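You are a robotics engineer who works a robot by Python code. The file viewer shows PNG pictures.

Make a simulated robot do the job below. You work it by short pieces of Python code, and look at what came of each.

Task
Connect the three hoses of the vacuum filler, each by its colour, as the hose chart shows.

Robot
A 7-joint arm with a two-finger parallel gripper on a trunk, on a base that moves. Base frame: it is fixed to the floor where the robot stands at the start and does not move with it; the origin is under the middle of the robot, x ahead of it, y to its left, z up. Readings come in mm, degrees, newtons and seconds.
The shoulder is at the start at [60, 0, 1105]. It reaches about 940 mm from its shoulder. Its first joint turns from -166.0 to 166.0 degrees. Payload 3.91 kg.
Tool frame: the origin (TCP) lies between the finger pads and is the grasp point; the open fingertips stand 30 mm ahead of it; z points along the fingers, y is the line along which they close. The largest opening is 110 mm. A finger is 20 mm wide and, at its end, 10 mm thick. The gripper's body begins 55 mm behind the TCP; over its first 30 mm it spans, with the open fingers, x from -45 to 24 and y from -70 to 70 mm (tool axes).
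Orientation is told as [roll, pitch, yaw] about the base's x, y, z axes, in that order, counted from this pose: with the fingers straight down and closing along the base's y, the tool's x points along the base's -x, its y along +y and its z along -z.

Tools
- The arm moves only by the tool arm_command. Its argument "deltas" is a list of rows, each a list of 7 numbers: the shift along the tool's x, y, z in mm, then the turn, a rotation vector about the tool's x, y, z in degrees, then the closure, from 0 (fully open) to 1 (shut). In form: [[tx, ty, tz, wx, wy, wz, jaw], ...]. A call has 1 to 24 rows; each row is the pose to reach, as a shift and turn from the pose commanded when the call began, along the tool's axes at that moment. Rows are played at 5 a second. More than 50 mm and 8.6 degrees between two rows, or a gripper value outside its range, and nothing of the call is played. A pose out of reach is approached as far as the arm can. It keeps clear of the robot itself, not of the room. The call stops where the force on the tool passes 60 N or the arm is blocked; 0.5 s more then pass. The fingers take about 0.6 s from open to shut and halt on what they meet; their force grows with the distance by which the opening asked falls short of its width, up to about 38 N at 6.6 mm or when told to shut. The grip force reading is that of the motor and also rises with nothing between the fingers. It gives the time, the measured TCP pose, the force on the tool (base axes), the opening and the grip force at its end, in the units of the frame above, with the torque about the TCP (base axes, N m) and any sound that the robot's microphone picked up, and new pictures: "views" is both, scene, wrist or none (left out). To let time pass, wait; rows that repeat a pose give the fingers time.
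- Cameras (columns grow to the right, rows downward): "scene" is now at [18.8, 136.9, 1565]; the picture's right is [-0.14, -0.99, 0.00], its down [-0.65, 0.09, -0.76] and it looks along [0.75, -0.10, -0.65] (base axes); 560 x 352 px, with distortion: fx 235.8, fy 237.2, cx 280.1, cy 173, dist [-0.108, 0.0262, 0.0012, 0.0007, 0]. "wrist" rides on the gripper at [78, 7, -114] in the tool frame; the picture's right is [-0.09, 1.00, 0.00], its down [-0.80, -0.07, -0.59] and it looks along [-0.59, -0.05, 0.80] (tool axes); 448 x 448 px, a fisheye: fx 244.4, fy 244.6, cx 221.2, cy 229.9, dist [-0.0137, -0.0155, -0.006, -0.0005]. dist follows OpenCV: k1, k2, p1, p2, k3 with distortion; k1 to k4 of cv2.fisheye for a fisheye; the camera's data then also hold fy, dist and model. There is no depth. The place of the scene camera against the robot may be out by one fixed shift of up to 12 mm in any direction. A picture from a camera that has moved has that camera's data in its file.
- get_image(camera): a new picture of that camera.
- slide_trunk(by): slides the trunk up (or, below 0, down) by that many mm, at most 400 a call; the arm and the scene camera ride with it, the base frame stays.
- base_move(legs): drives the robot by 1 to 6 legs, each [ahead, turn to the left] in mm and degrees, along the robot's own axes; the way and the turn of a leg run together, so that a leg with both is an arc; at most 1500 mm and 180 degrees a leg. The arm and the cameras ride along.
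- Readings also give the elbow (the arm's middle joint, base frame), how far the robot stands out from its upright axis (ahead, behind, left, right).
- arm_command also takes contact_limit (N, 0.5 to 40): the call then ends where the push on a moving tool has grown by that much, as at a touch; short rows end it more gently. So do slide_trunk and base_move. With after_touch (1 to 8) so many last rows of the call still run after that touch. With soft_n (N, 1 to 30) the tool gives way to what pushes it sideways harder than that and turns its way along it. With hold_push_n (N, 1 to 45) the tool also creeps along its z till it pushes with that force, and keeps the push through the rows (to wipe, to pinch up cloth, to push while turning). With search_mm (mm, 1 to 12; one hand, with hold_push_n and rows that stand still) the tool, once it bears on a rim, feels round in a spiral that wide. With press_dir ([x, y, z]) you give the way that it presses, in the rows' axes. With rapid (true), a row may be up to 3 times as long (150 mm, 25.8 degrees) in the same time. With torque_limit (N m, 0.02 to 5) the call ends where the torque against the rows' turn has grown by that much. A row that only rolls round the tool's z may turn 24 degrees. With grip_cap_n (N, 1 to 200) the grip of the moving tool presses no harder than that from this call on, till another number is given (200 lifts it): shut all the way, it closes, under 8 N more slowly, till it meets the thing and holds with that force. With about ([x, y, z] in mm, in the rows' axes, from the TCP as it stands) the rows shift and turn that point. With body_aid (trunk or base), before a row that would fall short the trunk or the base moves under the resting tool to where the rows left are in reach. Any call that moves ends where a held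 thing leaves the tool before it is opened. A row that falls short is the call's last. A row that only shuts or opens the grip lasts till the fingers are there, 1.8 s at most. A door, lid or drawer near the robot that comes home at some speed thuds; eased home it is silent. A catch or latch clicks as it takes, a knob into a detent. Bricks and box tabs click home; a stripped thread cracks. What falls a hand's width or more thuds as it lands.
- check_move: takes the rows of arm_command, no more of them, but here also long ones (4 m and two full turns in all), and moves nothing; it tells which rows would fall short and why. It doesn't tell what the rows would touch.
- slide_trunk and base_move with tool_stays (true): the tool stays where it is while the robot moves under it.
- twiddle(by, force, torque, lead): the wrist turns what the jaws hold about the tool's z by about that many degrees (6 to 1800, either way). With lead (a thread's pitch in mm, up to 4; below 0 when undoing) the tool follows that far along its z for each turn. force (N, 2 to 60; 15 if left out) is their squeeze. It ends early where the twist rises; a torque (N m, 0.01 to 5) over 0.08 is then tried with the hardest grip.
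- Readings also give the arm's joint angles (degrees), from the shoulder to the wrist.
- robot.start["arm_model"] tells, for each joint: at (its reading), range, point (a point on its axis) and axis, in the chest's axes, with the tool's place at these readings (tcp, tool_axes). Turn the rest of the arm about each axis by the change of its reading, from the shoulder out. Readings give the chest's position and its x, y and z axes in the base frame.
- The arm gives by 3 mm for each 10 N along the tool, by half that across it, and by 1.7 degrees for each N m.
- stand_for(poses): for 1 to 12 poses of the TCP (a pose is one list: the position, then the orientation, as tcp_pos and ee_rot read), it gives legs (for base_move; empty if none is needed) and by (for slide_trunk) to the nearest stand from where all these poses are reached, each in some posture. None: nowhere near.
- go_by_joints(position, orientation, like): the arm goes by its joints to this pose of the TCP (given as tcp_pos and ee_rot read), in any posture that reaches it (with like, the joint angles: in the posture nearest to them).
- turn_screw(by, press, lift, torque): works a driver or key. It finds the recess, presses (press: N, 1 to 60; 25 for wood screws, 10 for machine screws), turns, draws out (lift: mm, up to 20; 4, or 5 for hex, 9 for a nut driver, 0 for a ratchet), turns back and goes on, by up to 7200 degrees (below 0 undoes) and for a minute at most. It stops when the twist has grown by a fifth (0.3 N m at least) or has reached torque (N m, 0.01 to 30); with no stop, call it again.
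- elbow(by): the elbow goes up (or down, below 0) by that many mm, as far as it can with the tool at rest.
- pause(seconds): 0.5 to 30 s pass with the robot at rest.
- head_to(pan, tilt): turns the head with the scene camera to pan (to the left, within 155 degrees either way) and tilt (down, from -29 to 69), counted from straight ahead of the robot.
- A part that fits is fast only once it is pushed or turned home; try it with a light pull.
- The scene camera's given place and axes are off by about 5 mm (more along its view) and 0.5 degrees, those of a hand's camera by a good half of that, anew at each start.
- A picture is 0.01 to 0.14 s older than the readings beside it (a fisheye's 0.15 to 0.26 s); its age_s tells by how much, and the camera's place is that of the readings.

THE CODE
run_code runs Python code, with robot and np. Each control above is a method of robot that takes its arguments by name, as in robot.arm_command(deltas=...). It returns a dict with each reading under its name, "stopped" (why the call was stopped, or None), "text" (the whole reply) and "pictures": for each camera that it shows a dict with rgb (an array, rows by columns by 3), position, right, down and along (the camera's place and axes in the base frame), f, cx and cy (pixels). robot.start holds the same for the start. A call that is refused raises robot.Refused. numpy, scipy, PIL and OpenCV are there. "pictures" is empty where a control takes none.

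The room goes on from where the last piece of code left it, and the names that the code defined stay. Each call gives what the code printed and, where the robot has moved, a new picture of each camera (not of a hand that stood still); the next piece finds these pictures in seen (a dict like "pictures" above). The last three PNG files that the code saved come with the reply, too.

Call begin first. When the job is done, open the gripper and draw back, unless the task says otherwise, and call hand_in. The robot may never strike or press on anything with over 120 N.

Request:
begin()

```text
The code runs in /workdir/runs/start0.
time: 0.0
tcp_pos: [372.5, 175.7, 1265.7]
ee_rot: [0.0, 0.0, 0.0]
wrist_force: [-1.3, -0.3, 0.0]
wrist_torque: [-0.02, 0.0, 0.0]
width: 110.0
grasp_force: 0.1
joint angles: [-26.0, -4.7, 3.1, 103.4, 0.3, 81.3, 29.0]
elbow: [65.1, 3.5, 1485.7]
trunk travel left (down, up): [-550.0, 60.0]
robot x, y, heading: [2.4, 1.0, -0.1]
stands out: [425.0, 250.0, 258.0, 258.0]
chest position: [0.8, 0.6, 1105.8]
chest axes: [[1.0, 0.0, 0.0], [0.0, 1.0, -0.0001], [0.0, 0.0001, 1.0]]
head pan, tilt: [-7.9, 40.8]
at 0 s; pictures: scene, wrist
```

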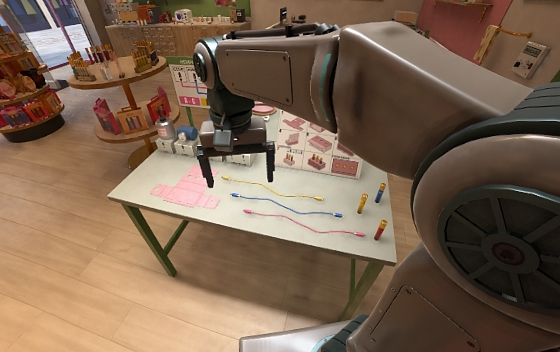

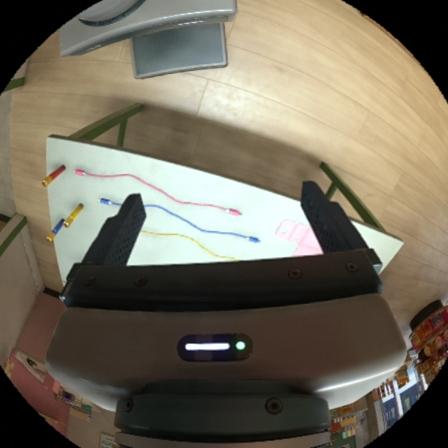

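```python
import cv2, json
from PIL import Image
s=robot.start
print({k:(v if k not in('pictures','text') else '...') for k,v in s.items()})
for k,p in s['pictures'].items():
    print(k,{a:b for a,b in p.items() if a!='rgb'})
def save(p,name,sc=2,crop=None):
    im=p['rgb'] if isinstance(p,dict) else p
    if crop: im=im[crop[1]:crop[3],crop[0]:crop[2]]
    im=cv2.resize(np.ascontiguousarray(im),None,fx=sc,fy=sc,interpolation=cv2.INTER_CUBIC)
    Image.fromarray(im).save(name)
save(s['pictures']['scene'],'a.png',4,(100,40,420,280))
```

```text
{'stopped': None, 'text': '...', 'time': 0.0, 'tcp_pos': [372.5, 175.7, 1265.7], 'ee_rot': [0.0, 0.0, 0.0], 'wrist_force': [-1.3, -0.3, 0.0], 'wrist_torque': [-0.02, 0.0, 0.0], 'width': 110.0, 'grasp_force': 0.1, 'joint angles': [-26.0, -4.7, 3.1, 103.4, 0.3, 81.3, 29.0], 'elbow': [65.1, 3.5, 1485.7], 'trunk travel left (down, up)': [-550.0, 60.0], 'robot x, y, heading': [2.4, 1.0, -0.1], 'stands out': [425.0, 250.0, 258.0, 258.0], 'chest position': [0.8, 0.6, 1105.8], 'chest axes': [[1.0, 0.0, 0.0], [0.0, 1.0, -0.0001], [0.0, 0.0001, 1.0]], 'head pan, tilt': [-7.9, 40.8], 'pictures': '...', 'arm_model': {'at': [-26.02, -4.69, 3.07, 103.36, 0.25, 81.33, 29.04], 'range': [[-164.0, 164.0], [-84.0, 118.0], [-147.0, 147.0], [2.0, 147.0], [-164.0, 164.0], [-115.0, 115.0], [-172.0, 172.0]], 'point': [[60.0, -0.1, -159.9], [60.0, -0.1, 0.1], [51.6, -4.2, 113.7], [65.0, 4.5, 381.9], [166.7, 61.2, 402.4], [372.4, 175.4, 366.5], [372.4, 175.4, 296.5]], 'axis': [[0.0, 0.0001, -1.0], [-0.4387, 0.8987, 0.0001], [-0.0735, -0.036, 0.9966], [-0.486, 0.874, -0.0043], [0.8643, 0.4799, -0.1508], [-0.4854, 0.8743, 0.0001], [0.0, 0.0001, -1.0]], 'slides': [False, False, False, False, False, False, False], 'tcp': [372.4, 175.4, 161.5], 'tool_axes': [[-1.0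, 0.0, 0.0], [0.0, 1.0, 0.0001], [0.0, 0.0001, -1.0]]}}
scene {'position': array([  18.8,  136.9, 1565. ]), 'right': array([-1.380e-01, -9.904e-01,  1.000e-04]), 'down': array([-0.6469,  0.09  , -0.7572]), 'along': array([ 0.75  , -0.1045, -0.6532]), 'f': 235.8, 'cx': 280.1, 'cy': 173.0, 'fy': 237.2, 'dist': array([-0.108 ,  0.0262,  0.0012,  0.0007,  0.    ]), 'model': 'radial', 'age_s': 0.026}
wrist {'position': array([ 293.2,  182.5, 1378. ]), 'right': array([0.088 , 0.9961, 0.0011]), 'down': array([ 0.801 , -0.0714,  0.5944]), 'along': array([ 0.5922, -0.0515, -0.8041]), 'f': 244.4, 'cx': 221.2, 'cy': 229.9, 'fy': 244.6, 'dist': array([-0.0137, -0.0155, -0.006 , -0.0005]), 'model': 'fisheye', 'age_s': 0.221}
at 0 s; pictures: a.png
```

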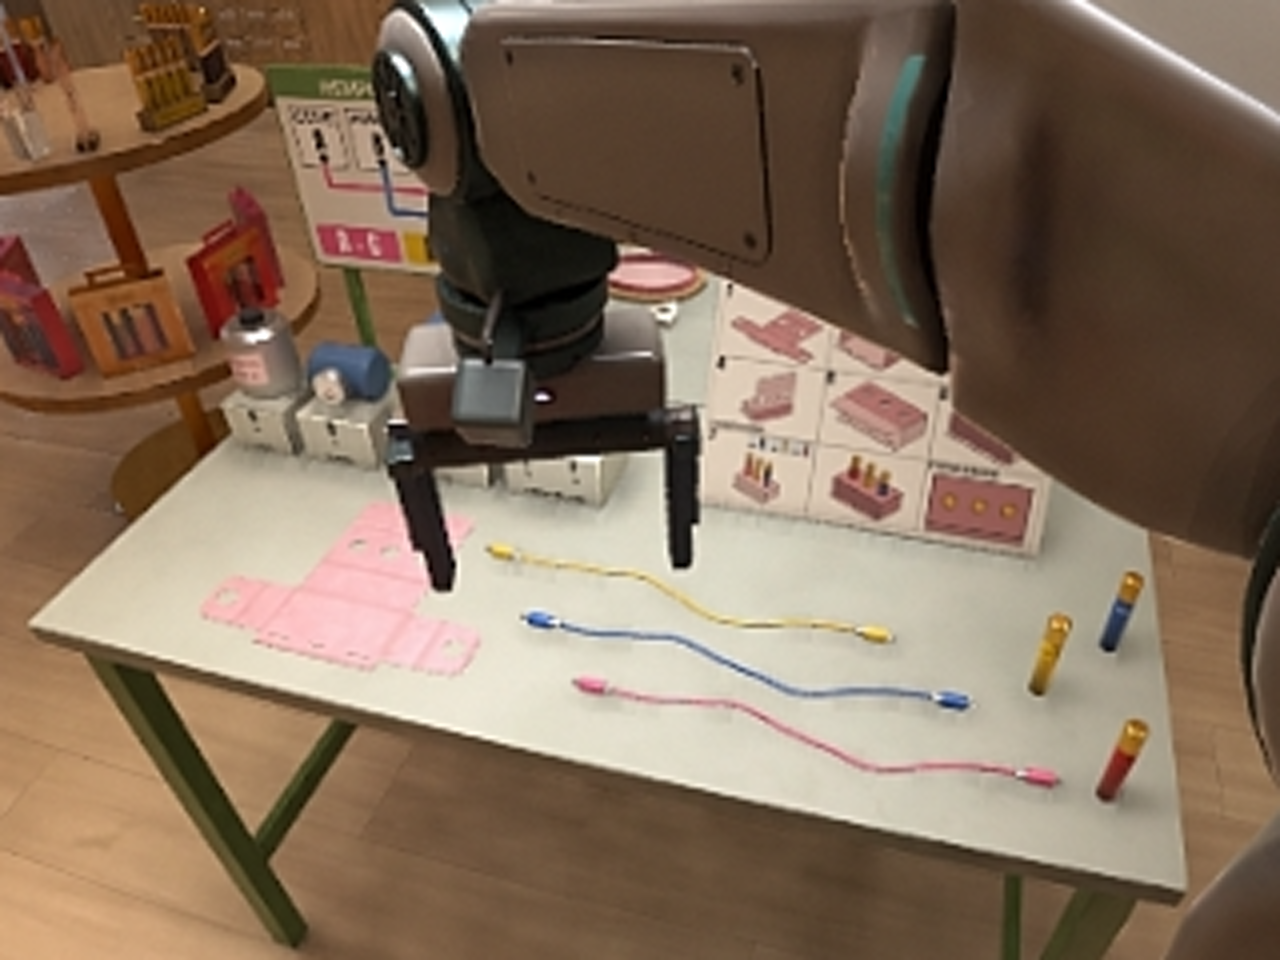

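```python
from scipy.spatial.transform import Rotation as Rot
np.set_printoptions(precision=2,suppress=True,linewidth=150)
R0=np.diag([-1.,1,-1])
def Rof(e): return Rot.from_euler('xyz',e,degrees=True).as_matrix()@R0
def Eof(R): return Rot.from_matrix(R@R0).as_euler('xyz',degrees=True)
def KK(p): return np.array([[p['f'],0,p['cx']],[0,p['fy'],p['cy']],[0,0,1.]])
def CR(p): return np.stack([p['right'],p['down'],p['along']],1).astype(float)
def ray(p,uv):
    uv=np.array(uv,float).reshape(-1,1,2)
    if p['model']=='fisheye':
        x=(uv[:,0,0]-p['cx'])/p['f'];y=(uv[:,0,1]-p['cy'])/p['fy'];td=np.hypot(x,y);th=td.copy();k=p['dist']
        for _ in range(20):
            th=td/(1+k[0]*th**2+k[1]*th**4+k[2]*th**6+k[3]*th**8)
        s_=np.sin(th)/np.maximum(td,1e-9)
        d=np.stack([x*s_,y*s_,np.cos(th)],1)
    else:
        n=cv2.undistortPointsIter(uv,KK(p),np.array(p['dist']),None,None,(3,100,1e-9))[:,0]
        d=np.c_[n,np.ones(len(n))]
    d=d@CR(p).T; d/=np.linalg.norm(d,axis=1)[:,None]
    return d[0] if len(d)==1 else d
def proj(p,X):
    X=np.array(X,float).reshape(-1,3);c=(X-p['position'])@CR(p)
    if p['model']=='fisheye':
        r=np.hypot(c[:,0],c[:,1]);th=np.arctan2(r,c[:,2]);k=p['dist']
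        td=th*(1+k[0]*th**2+k[1]*th**4+k[2]*th**6+k[3]*th**8)
        o=np.stack([p['cx']+p['f']*td*c[:,0]/np.maximum(r,1e-9),p['cy']+p['fy']*td*c[:,1]/np.maximum(r,1e-9)],1)
    else:
        o=cv2.projectPoints(c,np.zeros(3),np.zeros(3),KK(p),np.array(p['dist']))[0][:,0]
    return o[0] if len(o)==1 else o
def tri(obs):
    A=np.zeros((3,3));b=np.zeros(3)
    for p,uv in obs:
        d=ray(p,uv);M=np.eye(3)-np.outer(d,d);A+=M;b+=M@p['position']
    X=np.linalg.solve(A,b)
    return X,[np.round(proj(p,X)-np.array(uv),1).tolist() for p,uv in obs]
def onz(p,uv,z):
    d=ray(p,uv);return p['position']+d*((z-p['position'][2])/d[...,2])[...,None]
S0=s['pictures']['scene'];W0=s['pictures']['wrist']
def sc(x,y): return (100+(x+.5)/4-.5,40+(y+.5)/4-.5)
for a,b in [(sc(590,685),(235,212)),(sc(1042,777),(80,173)),(sc(540,620),(254,239)),(sc(953,701),(105,201)),(sc(30,628),(403,241)),(sc(1185,893),(48,136))]:
    print(tri([(S0,a),(W0,b)]))
```

```text
(array([623.21, 185.13, 860.19]), [[-0.9, 0.3], [-1.4, 0.5]])
(array([ 477.75, -225.91,  825.03]), [[-0.8, 1.3], [-1.3, 1.6]])
(array([694.72, 230.25, 883.74]), [[-0.8, 0.2], [-1.2, 0.3]])
(array([ 569.44, -166.95,  836.28]), [[-0.7, 1.1], [-1.1, 1.5]])
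(array([812.06, 816.48, 826.82]), [[0.2, 0.3], [0.2, 0.4]])
(array([ 346.86, -306.62,  819.4 ]), [[-1.1, 1.6], [-1.6, 1.9]])
at 0 s; pictures: none, as the robot has not moved
```

```python
st={'r':s}
def upd(r):
    st['r']=r; return r
def cur():
    r=st['r'];return np.array(r['tcp_pos'],float),Rof(r['ee_rot'])
def brief(r):
    print({k:r.get(k) for k in ['stopped','time','tcp_pos','ee_rot','wrist_force','wrist_torque','width','grasp_force','joint angles','elbow']})
    ex=[l for l in r['text'].split('\n') if not any(l.startswith(k) for k in ['time','tcp_pos','ee_rot','wrist_','width','grasp_force','joint angles','elbow','trunk travel','robot x','stands out','chest','head pan'])]
    if ex: print('  >>',ex)
JAW=[0.0]
def rows_to(P,R,P0,R0_,step=40,ang=7,jaw=None,nmin=1):
    jaw=JAW[0] if jaw is None else jaw
    d=R0_.T@(np.array(P,float)-P0);w=Rot.from_matrix(R0_.T@R).as_rotvec(degrees=True)
    n=int(max(nmin,np.ceil(np.linalg.norm(d)/step),np.ceil(np.linalg.norm(w)/ang)))
    return [list(d*i/n)+list(w*i/n)+[jaw] for i in range(1,n+1)]
def move(P=None,R=None,step=40,ang=7,jaw=None,views='none',quiet=False,**kw):
    if jaw is not None: JAW[0]=jaw
    P0,Rc=cur()
    P=P0 if P is None else np.array(P,float);R=Rc if R is None else R
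    while True:
        P0,Rc=cur()
        rows=rows_to(P,R,P0,Rc,step,ang)
        last=len(rows)<=24
        r=upd(robot.arm_command(deltas=[[float(x) for x in q] for q in rows[:24]],views=views if last else 'none',**kw))
        if last or r['stopped']: break
    if not quiet or r['stopped']: brief(r)
    return r
def check(P,R):
    P0,Rc=cur();rows=rows_to(P,R,P0,Rc,100,20)
    print(robot.check_move(deltas=[[float(x) for x in q] for q in rows[:24]])['text'])
for uv in [sc(245,455),sc(600,505),sc(705,510),sc(1035,555)]: print(onz(S0,uv,830))
r=move([380,-200,1230],Rof([0,0,-30]))
r=upd(robot.head_to(pan=10,tilt=35));print(r['text'])
S1=r['pictures']['scene']
save(S1,'a.png',3)
```

```text
[1114.46  641.14  830.  ]
[936.8  161.48 830.  ]
[909.1   33.82 830.  ]
[ 774.1  -339.91  830.  ]
{'stopped': None, 'time': 2.6, 'tcp_pos': [379.0, -199.6, 1230.1], 'ee_rot': [0.0, -0.2, -30.2], 'wrist_force': [0.3, 0.1, -0.5], 'wrist_torque': [0.01, -0.01, -0.01], 'width': 110.0, 'grasp_force': 0.1, 'joint angles': [1.0, -1.7, -30.4, 106.0, -0.8, 75.3, -1.1], 'elbow': [84.6, -19.1, 1486.7]}
  >> ["joints allow a turn about the tool's z of: [170.0, -170.0]"]
time: 3.8
tcp_pos: [379.1, -199.4, 1230.2]
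ee_rot: [0.0, -0.2, -30.1]
wrist_force: [0.6, 0.3, -0.2]
wrist_torque: [-0.01, 0.01, 0.04]
width: 110.0
grasp_force: 0.1
joint angles: [1.0, -1.8, -30.3, 106.1, -0.9, 75.3, -1.0]
elbow: [77.2, -19.9, 1485.1]
trunk travel left (down, up): [-550.0, 60.0]
robot x, y, heading: [2.4, 1.0, -0.1]
stands out: [432.0, 250.0, 258.0, 266.0]
chest position: [0.8, 0.5, 1105.8]
chest axes: [[1.0, 0.0, 0.0], [0.0, 1.0, 0.0], [0.0, 0.0, 1.0]]
head pan, tilt: [10.0, 35.1]
at 4 s; pictures: scene, wrist, a.png
```

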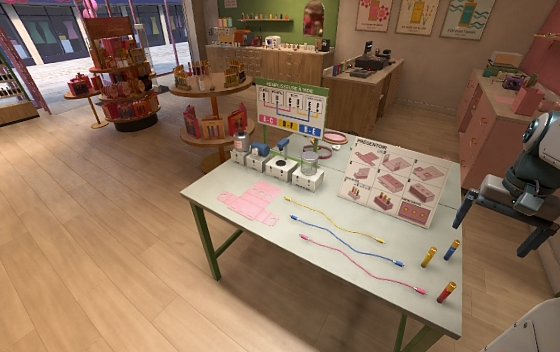

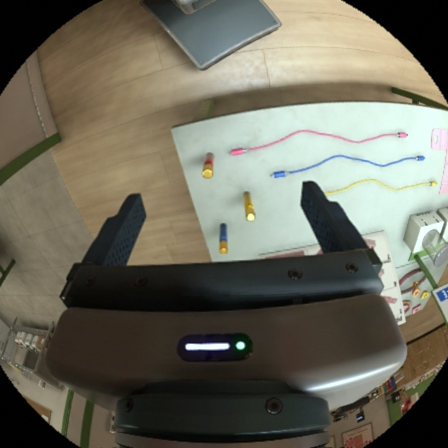

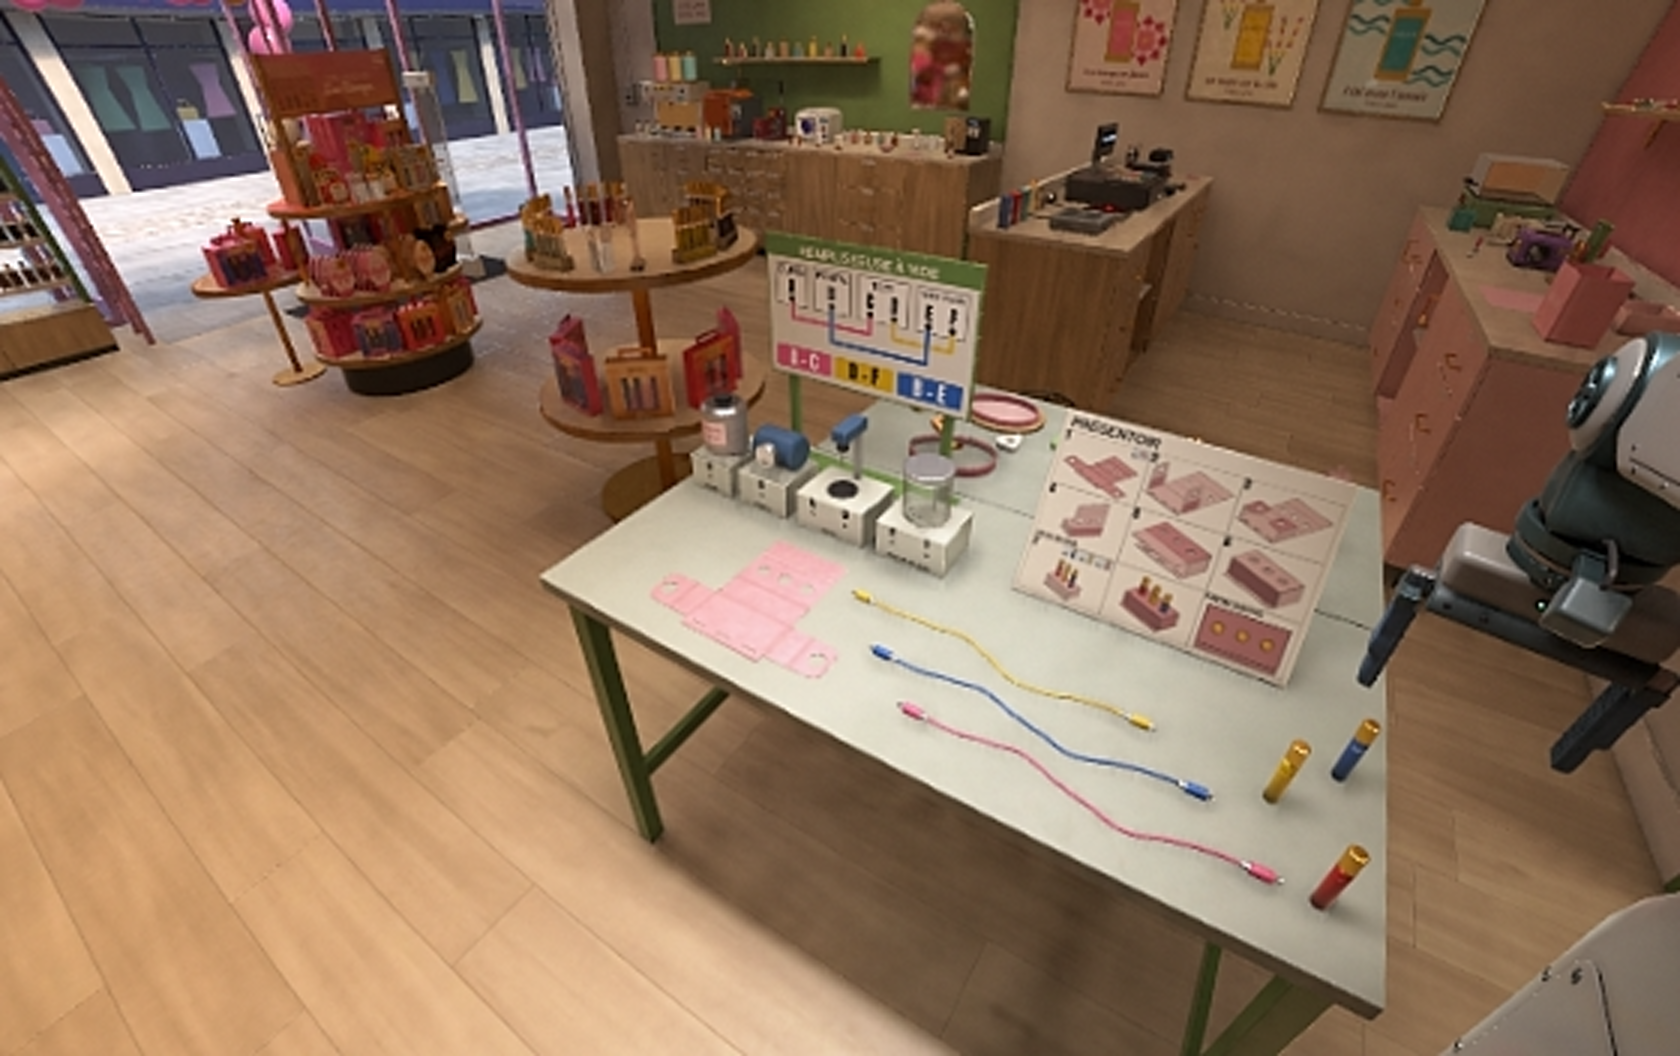

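```python
W1=seen['wrist']
def s3(x,y): return ((x+.5)/3-.5,(y+.5)/3-.5)
for o in [[(W0,(235,212)),(W1,(402,134.5)),(S1,s3(910,711))],[(W0,(80,173)),(W1,(237,152)),(S1,s3(1266,875))],[(W0,(254,239)),(W1,(420,158)),(S1,s3(881,652))],[(W0,(105,201)),(W1,(279,174.5)),(S1,s3(1195,791))],[(W0,(48,136)),(W1,(171,128)),(S1,s3(1385,1003))],[(W0,(403,241)),(S1,s3(541,575))]]:
    print(tri(o))
save(W1,'a.png',3)
```

```text
(array([649.43, 186.54, 824.02]), [[-0.9, 1.5], [0.3, -0.1], [-0.5, 0.9]])
(array([ 475.8 , -225.43,  827.07]), [[-1.7, 1.3], [-0.1, 0.4], [-1.8, 1.0]])
(array([750.15, 238.11, 822.98]), [[-0.5, 1.8], [0.3, -0.1], [-0.3, 1.2]])
(array([ 575.34, -171.68,  827.24]), [[-0.6, 1.8], [0.6, -0.2], [-0.2, 1.4]])
(array([ 347.67, -304.8 ,  828.14]), [[-2.8, 3.0], [1.3, 0.0], [-2.1, 3.0]])
(array([808.5 , 810.49, 836.09]), [[0.6, 1.4], [0.2, 1.1]])
at 4 s; pictures: a.png
```

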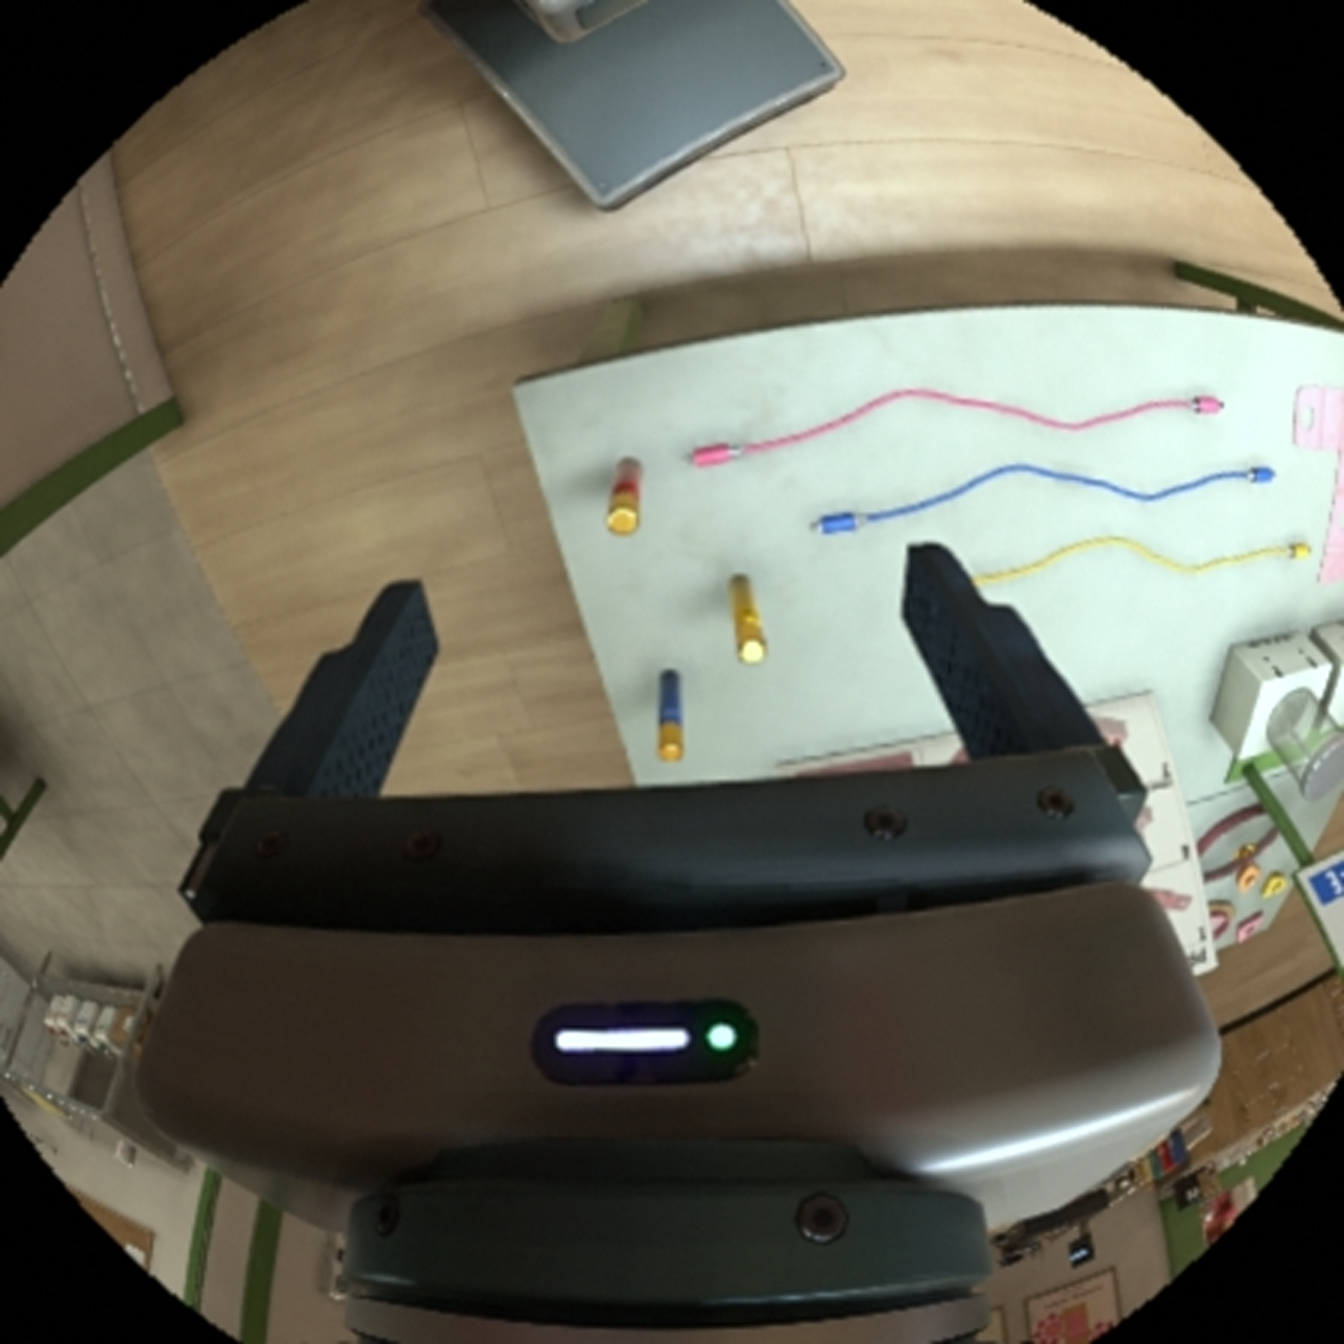

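```python
r=upd(robot.base_move(legs=[[0,58],[520,0],[0,-80.5]]));print(r['text'])
r=upd(robot.head_to(pan=5,tilt=38))
S2=r['pictures']['scene'];save(S2,'a.png',3)
```

```text
time: 12.7
tcp_pos: [557.7, 105.8, 1229.7]
ee_rot: [0.0, -0.2, -52.2]
wrist_force: [0.7, 0.2, 0.4]
wrist_torque: [-0.02, 0.01, 0.05]
width: 110.0
grasp_force: 0.0
joint angles: [1.1, -1.8, -30.3, 106.1, -0.9, 75.2, -1.1]
elbow: [347.8, 384.9, 1488.3]
trunk travel left (down, up): [-550.0, 60.0]
robot x, y, heading: [282.1, 435.7, -22.1]
stands out: [432.0, 258.0, 258.0, 266.0]
chest position: [281.7, 433.3, 1106.4]
chest axes: [[0.9271, -0.3749, -0.0001], [0.3749, 0.9271, 0.0], [0.0001, 0.0, 1.0]]
head pan, tilt: [10.0, 35.1]
at 14 s; pictures: scene, wrist, a.png
```

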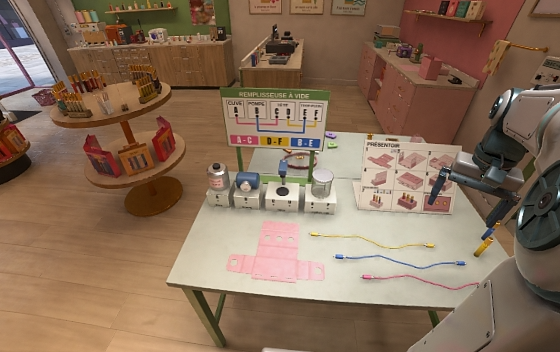

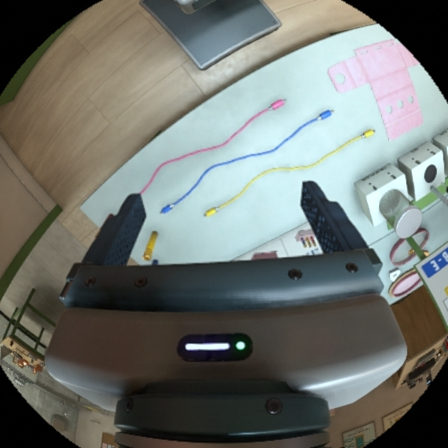

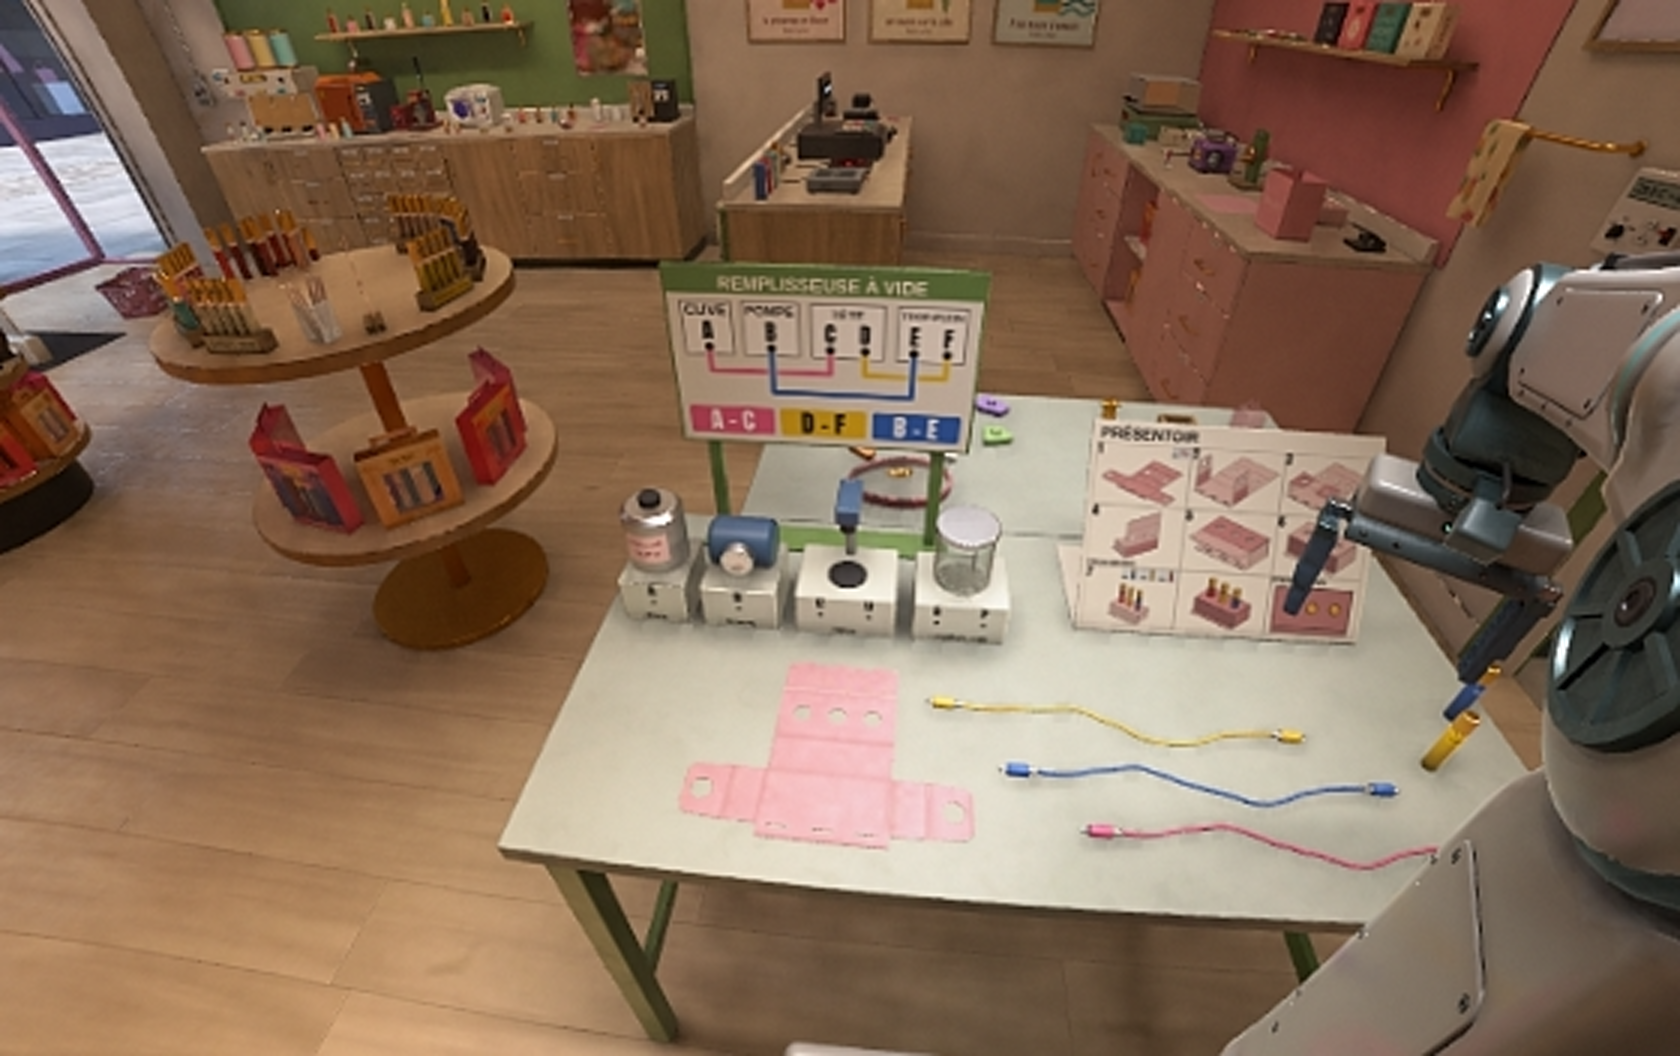

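```python
H=-22.5
TB=Rot.from_euler('z',H,degrees=True).as_matrix()
def B(u,v=None,z=None):
    q=np.array(u,float) if v is None else np.array([u,v,z],float)
    return q@TB.T
def T(p): return np.array(p,float)@TB
def Rt(tilt,yaw=0,roll=0): return Rof([roll,-tilt,yaw+H])
for n,uv in dict(A0=(627,621),A1=(688,624),B0=(704,625),B1=(780,627),C0=(796,633),C1=(895,636),E0=(913,640),E1=(1006,643),cb0=(790,662),cb1=(898,670),cb2=(975,842),cb3=(680,810),edge=(500,848),edge2=(1330,920),yL=(941,703),yR=(1291,737),bL=(1018,770),bR=(1383,790),pL=(1100,831),sign=(1075,628)).items():
    print(n,T(onz(S2,s3(*uv),820)))
print(T(cur()[0]))
PICS=[]
def shot(name=None,sc=2,crop=None):
    robot.pause(seconds=0.5)
    r=robot.get_image(camera='wrist')
    p=r['pictures']['wrist'];
    if 'tcp_pos' in r: upd(r)
    p['tcp'],p['R']=cur();p['width']=st['r']['width']
    PICS.append(p)
    if name: save(p,name,sc,crop)
    print('pic',len(PICS)-1,'tcp',T(p['tcp']))
    return p
check(B(620,650,1000),Rt(30))
move(B(550,600,1150),Rt(30))
move(B(680,600,960),Rt(30))
shot('a.png',3)
```

```text
A0 [ 802.22 1051.46  820.  ]
A1 [806.11 959.5  820.  ]
B0 [806.65 935.58 820.  ]
B1 [814.21 824.48 820.  ]
C0 [804.94 799.68 820.  ]
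C1 [812.99 658.   820.  ]
E0 [807.75 632.19 820.  ]
E1 [813.98 500.12 820.  ]
cb0 [750.69 800.04 820.  ]
cb1 [751.05 651.47 820.  ]
cb2 [512.92 557.06 820.  ]
cb3 [518.16 892.69 820.  ]
edge [ 446.72 1082.35  820.  ]
edge2 [448.72 185.3  820.  ]
yL [700.87 593.5  820.  ]
yR [680.46 141.46 820.  ]
bL [608.88 501.49 820.  ]
bR [608.57  52.58 820.  ]
pL [536.36 414.89 820.  ]
sign [852.09 396.3  820.  ]
[ 474.76  311.17 1229.7 ]
every row is in reach
{'stopped': None, 'time': 16.7, 'tcp_pos': [736.4, 342.4, 1149.8], 'ee_rot': [0.1, -30.1, -22.5], 'wrist_force': [-0.1, 0.0, -0.4], 'wrist_torque': [0.01, 0.01, -0.04], 'width': 110.0, 'grasp_force': 0.1, 'joint angles': [-14.2, -6.9, 2.1, 130.0, -16.7, 29.0, 29.5], 'elbow': [329.2, 412.9, 1483.0]}
  >> ["joints allow a turn about the tool's z of: [150.0, -210.0]"]
{'stopped': None, 'time': 18.6, 'tcp_pos': [858.7, 294.8, 958.7], 'ee_rot': [0.1, -30.1, -22.5], 'wrist_force': [0.3, 0.5, -0.5], 'wrist_torque': [-0.01, 0.03, -0.02], 'width': 110.0, 'grasp_force': 0.1, 'joint angles': [-20.5, 30.0, -10.5, 119.3, -34.8, 2.2, 47.6], 'elbow': [558.7, 396.9, 1418.8]}
  >> ["joints allow a turn about the tool's z of: [230.0, -260.0]"]
pic 0 tcp [680.52 600.97 958.7 ]
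at 19 s; pictures: scene, wrist, a.png
```

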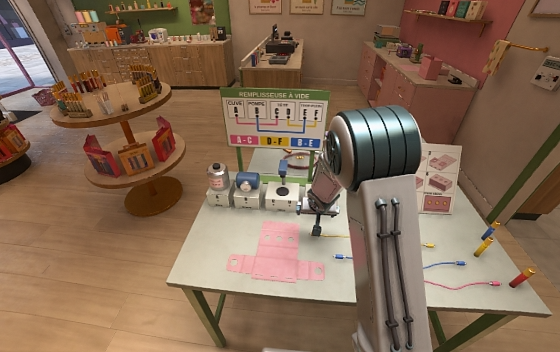

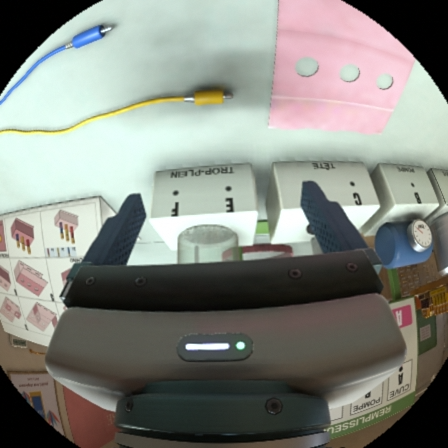

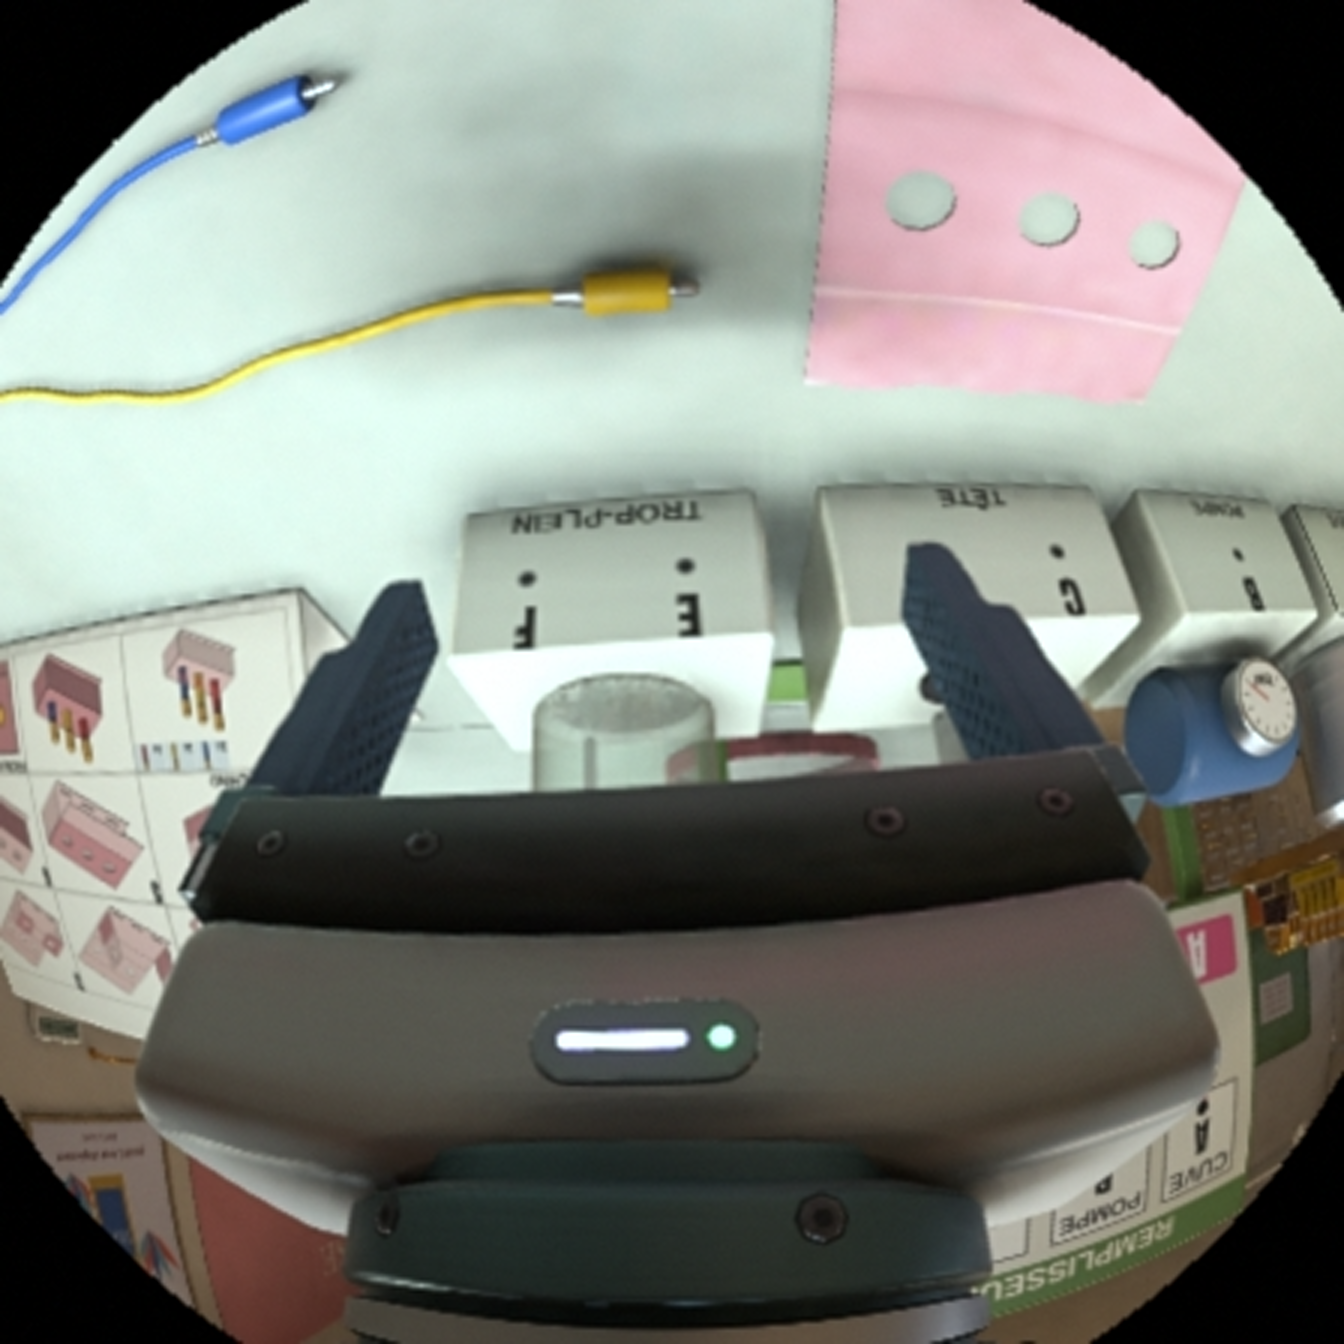

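```python
r=upd(robot.slide_trunk(by=-180,tool_stays=True));brief(r)
for (u,v,z,t) in [(720,570,900,30),(720,730,900,30),(720,880,900,30),(720,1000,900,30)]:
    move(B(u,v,z),Rt(t));shot()
def mosaic(ps,name,crop=(0,0,448,280),sc=2,cols=2):
    ims=[cv2.resize(np.ascontiguousarray(p['rgb'][crop[1]:crop[3],crop[0]:crop[2]]),None,fx=sc,fy=sc,interpolation=cv2.INTER_CUBIC) for p in ps]
    while len(ims)%cols: ims.append(np.zeros_like(ims[0]))
    Image.fromarray(np.vstack([np.hstack(ims[i:i+cols]) for i in range(0,len(ims),cols)])).save(name)
mosaic(PICS[1:5],'a.png')
```

```text
{'stopped': None, 'time': 22.3, 'tcp_pos': [859.4, 294.9, 960.1], 'ee_rot': [0.1, -30.1, -22.5], 'wrist_force': [0.3, 0.3, 0.6], 'wrist_torque': [0.03, 0.02, -0.01], 'width': 110.0, 'grasp_force': 0.1, 'joint angles': [-0.7, 12.2, 12.7, 109.7, -18.2, 30.2, 26.3], 'elbow': [448.4, 375.3, 1288.9]}
{'stopped': None, 'time': 24.0, 'tcp_pos': [884.6, 251.5, 899.2], 'ee_rot': [0.1, -30.1, -22.5], 'wrist_force': [-0.4, -0.1, -0.2], 'wrist_torque': [-0.03, -0.02, 0.03], 'width': 110.0, 'grasp_force': 0.3, 'joint angles': [1.3, 21.2, 10.3, 107.9, -20.0, 22.6, 24.4], 'elbow': [496.3, 350.1, 1267.4]}
  >> ["joints allow a turn about the tool's z of: [220.0, -230.0]"]
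pic 1 tcp [721.02 570.88 899.2 ]
{'stopped': None, 'time': 25.7, 'tcp_pos': [943.4, 400.2, 900.2], 'ee_rot': [0.1, -29.9, -22.6], 'wrist_force': [-0.8, -0.2, 0.2], 'wrist_torque': [0.06, 0.01, -0.01], 'width': 110.0, 'grasp_force': 0.0, 'joint angles': [-23.2, 26.6, 2.7, 98.4, -28.0, 30.5, 47.1], 'elbow': [539.7, 416.0, 1245.4]}
  >> ["joints allow a turn about the tool's z of: [190.0, -240.0]"]
pic 2 tcp [718.44 730.76 900.2 ]
{'stopped': None, 'time': 28.2, 'tcp_pos': [1002.3, 535.9, 895.5], 'ee_rot': [-0.1, -29.8, -22.5], 'wrist_force': [0.4, -0.1, 0.0], 'wrist_torque': [0.04, 0.02, 0.0], 'width': 110.0, 'grasp_force': 0.0, 'joint angles': [-36.0, 38.3, 3.4, 78.8, -30.6, 43.0, 57.7], 'elbow': [595.0, 477.0, 1199.3]}
  >> ["joints allow a turn about the tool's z of: [170.0, -250.0]"]
pic 3 tcp [720.92 878.67 895.5 ]
{'stopped': None, 'time': 30.0, 'tcp_pos': [1046.8, 647.8, 902.3], 'ee_rot': [-0.1, -29.8, -22.5], 'wrist_force': [0.2, -0.1, 0.5], 'wrist_torque': [-0.01, -0.02, 0.01], 'width': 110.0, 'grasp_force': 0.1, 'joint angles': [-44.6, 52.9, 4.0, 50.5, -29.2, 58.7, 58.4], 'elbow': [636.2, 537.8, 1123.7]}
  >> ["joints allow a turn about the tool's z of: [130.0, -240.0]"]
pic 4 tcp [719.21 999.08 902.3 ]
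at 31 s; pictures: scene, wrist, a.png
```

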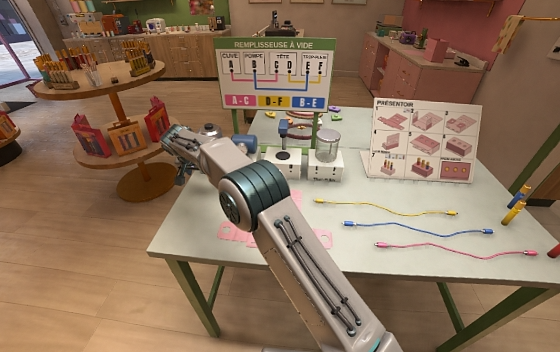

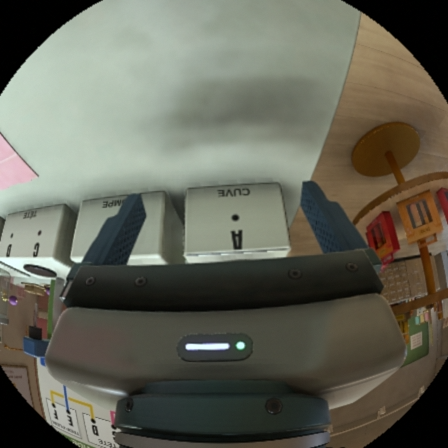

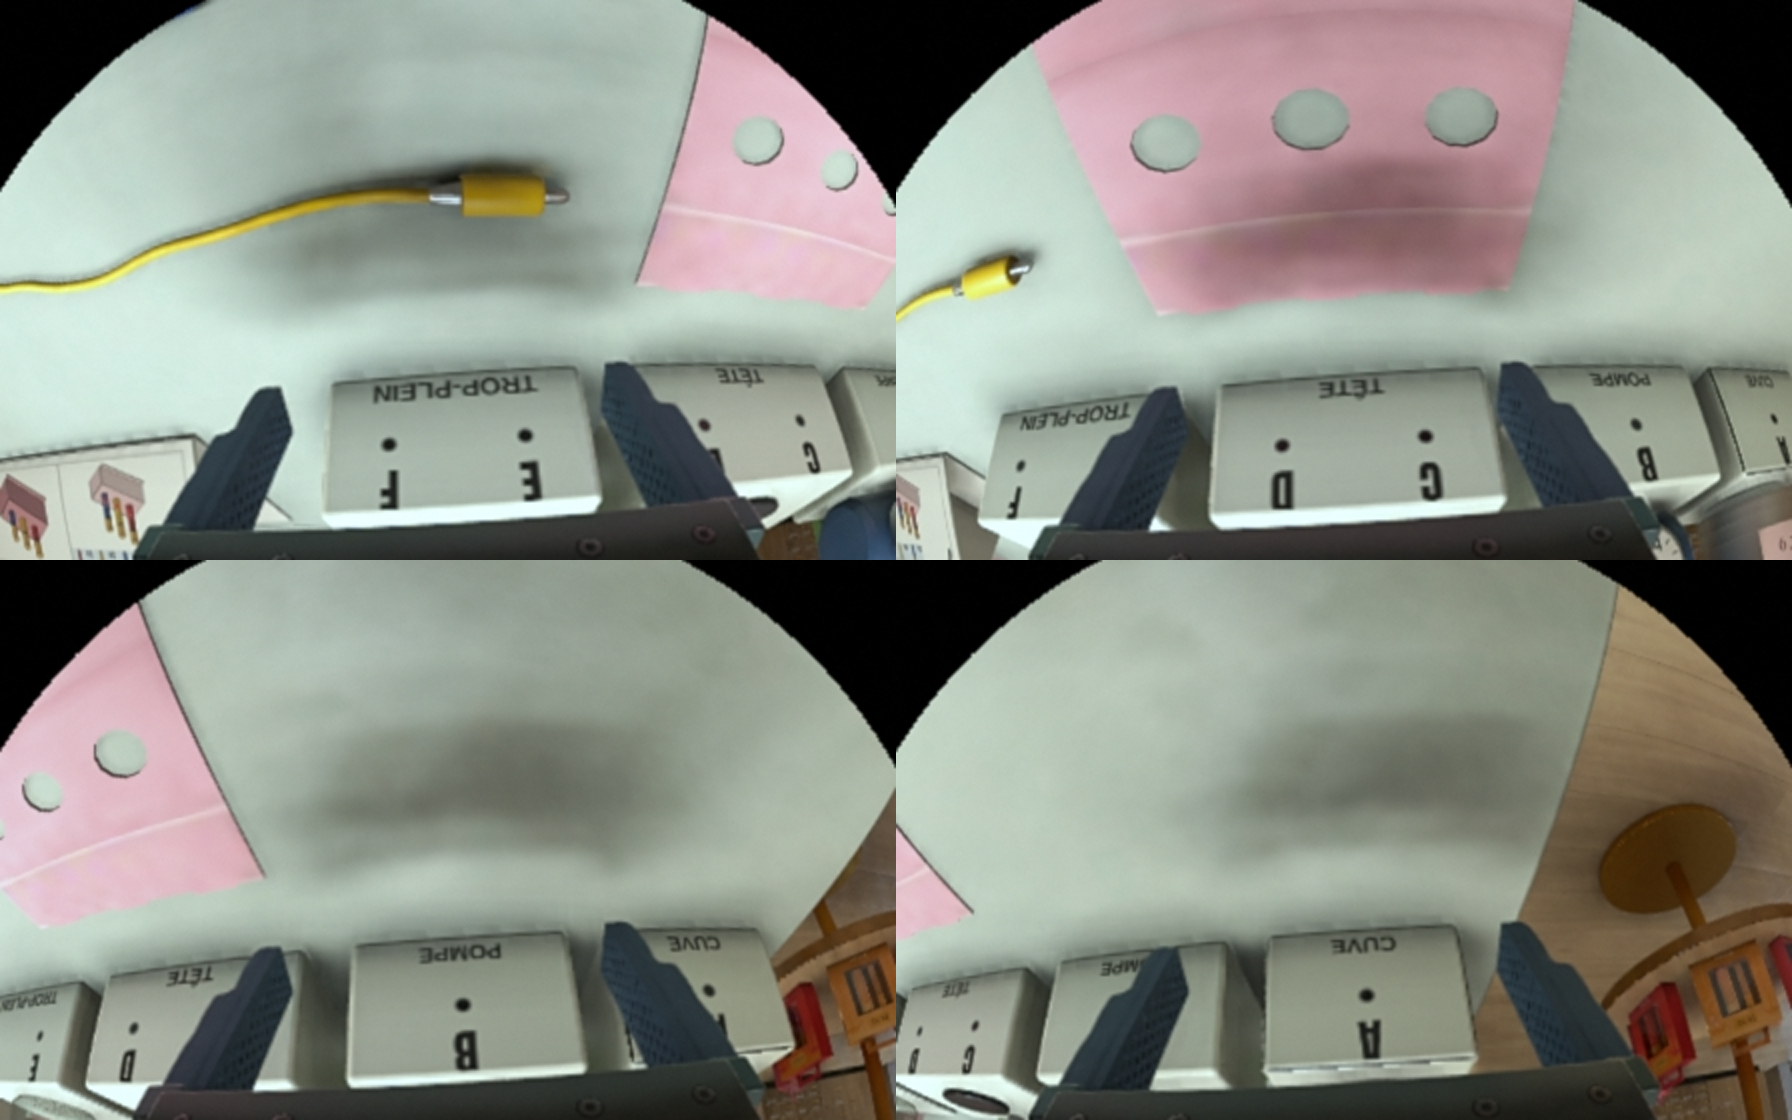

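```python
def blob(p,uv,rad=6,dark=True):
    g=p['rgb'].astype(float).mean(2);x,y=uv
    for _ in range(4):
        xi,yi=int(round(x)),int(round(y))
        yy,xx=np.mgrid[yi-rad:yi+rad+1,xi-rad:xi+rad+1]
        w=g[yi-rad:yi+rad+1,xi-rad:xi+rad+1];m=np.hypot(xx-x,yy-y)<=rad
        bg=np.percentile(w[m],75);lo=w[m].min()
        ww=np.clip((bg-w)/(bg-lo)-0.2,0,0.5)*m
        x,y=(ww*xx).sum()/ww.sum(),(ww*yy).sum()/ww.sum()
    return np.array([x,y])
def m2(x,y): return ((x%896+.5)/2-.5,(y%560+.5)/2-.5)
OB={'F':[(0,s3(527,578)),(1,m2(388,444)),(2,m2(1020,466)),(3,m2(39,1036))],
'E':[(0,s3(686,566)),(1,m2(525,435))],
'D':[(1,m2(705,425)),(2,m2(1282,445)),(3,m2(133,1028)),(4,m2(918,1036))],
'C':[(0,s3(1057,551)),(1,m2(800,420)),(2,m2(1425,436)),(4,m2(975,1025))],
'B':[(0,s3(1238,554)),(2,m2(1636,424)),(3,m2(463,1004))],
'A':[(2,m2(1774,418)),(3,m2(709,990)),(4,m2(1366,995))]}
OB={k:[(i,blob(PICS[i],uv)) for i,uv in o] for k,o in OB.items()}
PORT={}
for k,o in OB.items():
    X,e=tri([(PICS[i],uv) for i,uv in o]);PORT[k]=T(X);print(k,T(X),e)
for p in PICS: print(p['R'].T@(p['position']-p['tcp']), (p['R'].T@CR(p)).round(4).ravel(),p['age_s'])
```

```text
F [835.18 529.72 838.3 ] [[0.0, 3.2], [-3.9, -2.3], [12.6, -1.4], [-7.6, 0.0]]
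E [791.23 603.44 862.86] [[-0.2, 0.3], [0.3, -0.4]]
D [799.74 698.41 857.84] [[0.1, -1.5], [-0.3, 0.5], [-0.0, 0.3], [0.2, 0.5]]
C [800.41 766.14 858.01] [[0.3, 0.1], [-0.1, -1.2], [-0.4, 0.3], [0.2, 0.7]]
B [801.25 882.   858.23] [[0.1, -0.1], [-0.3, 0.1], [0.1, 0.1]]
A [ 802.12 1007.24  858.17] [[-0.1, -0.4], [0.3, -0.4], [-0.1, 1.0]]
[  79.01    6.25 -113.87] [-0.09 -0.8  -0.59  1.   -0.07 -0.05  0.   -0.59  0.81] 0.234
[  78.76    6.1  -113.96] [-0.09 -0.8  -0.59  1.   -0.07 -0.05  0.   -0.59  0.81] 0.222
[  79.45    6.91 -111.89] [-0.09 -0.8  -0.59  1.   -0.07 -0.05  0.   -0.6   0.8 ] 0.245
[  77.35    5.65 -113.11] [-0.09 -0.8  -0.59  1.   -0.07 -0.05  0.   -0.59  0.8 ] 0.222
[  78.91    6.76 -112.39] [-0.09 -0.8  -0.59  1.   -0.07 -0.05  0.   -0.6   0.8 ] 0.229
at 31 s; pictures: none, as the robot has not moved
```

```python
OB['E'].append(OB['F'].pop())
for k in 'EF':
    o=OB[k];X,e=tri([(PICS[i],uv) for i,uv in o]);PORT[k]=T(X);print(k,T(X),e)
for i in range(3):
    r=robot.get_image(camera='wrist');print(r['text'],r['pictures']['wrist']['position'],r['pictures']['wrist']['along'].tolist())
    r=robot.pause(seconds=0.5);print(r['tcp_pos'],r['ee_rot'],r['chest position'],r['joint angles'])
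```

```text
E [799.62 604.02 857.7 ] [[0.4, 0.5], [-0.4, -1.3], [-0.1, 0.5]]
F [799.81 539.9  857.05] [[0.5, 0.5], [-0.5, -1.6], [-0.1, 0.8]]
taken [934.6 701.8 960.6] [0.8239, -0.399, -0.4027]
[1047.5, 649.1, 901.5] [-0.1, -29.8, -22.5] [281.5, 433.0, 923.4] [-44.6, 52.9, 4.0, 50.6, -29.2, 58.5, 58.4]
taken [934.5 701.7 960.5] [0.8239, -0.3989, -0.4027]
[1047.4, 649.2, 901.5] [-0.2, -29.9, -22.3] [281.5, 433.0, 923.4] [-44.6, 52.9, 4.0, 50.6, -29.2, 58.5, 58.4]
taken [934.5 701.7 960.5] [0.8239, -0.3988, -0.4027]
[1047.4, 649.2, 901.5] [-0.2, -29.9, -22.3] [281.5, 433.0, 923.4] [-44.6, 52.9, 4.0, 50.6, -29.2, 58.5, 58.4]
at 32 s; pictures: scene, wrist
```

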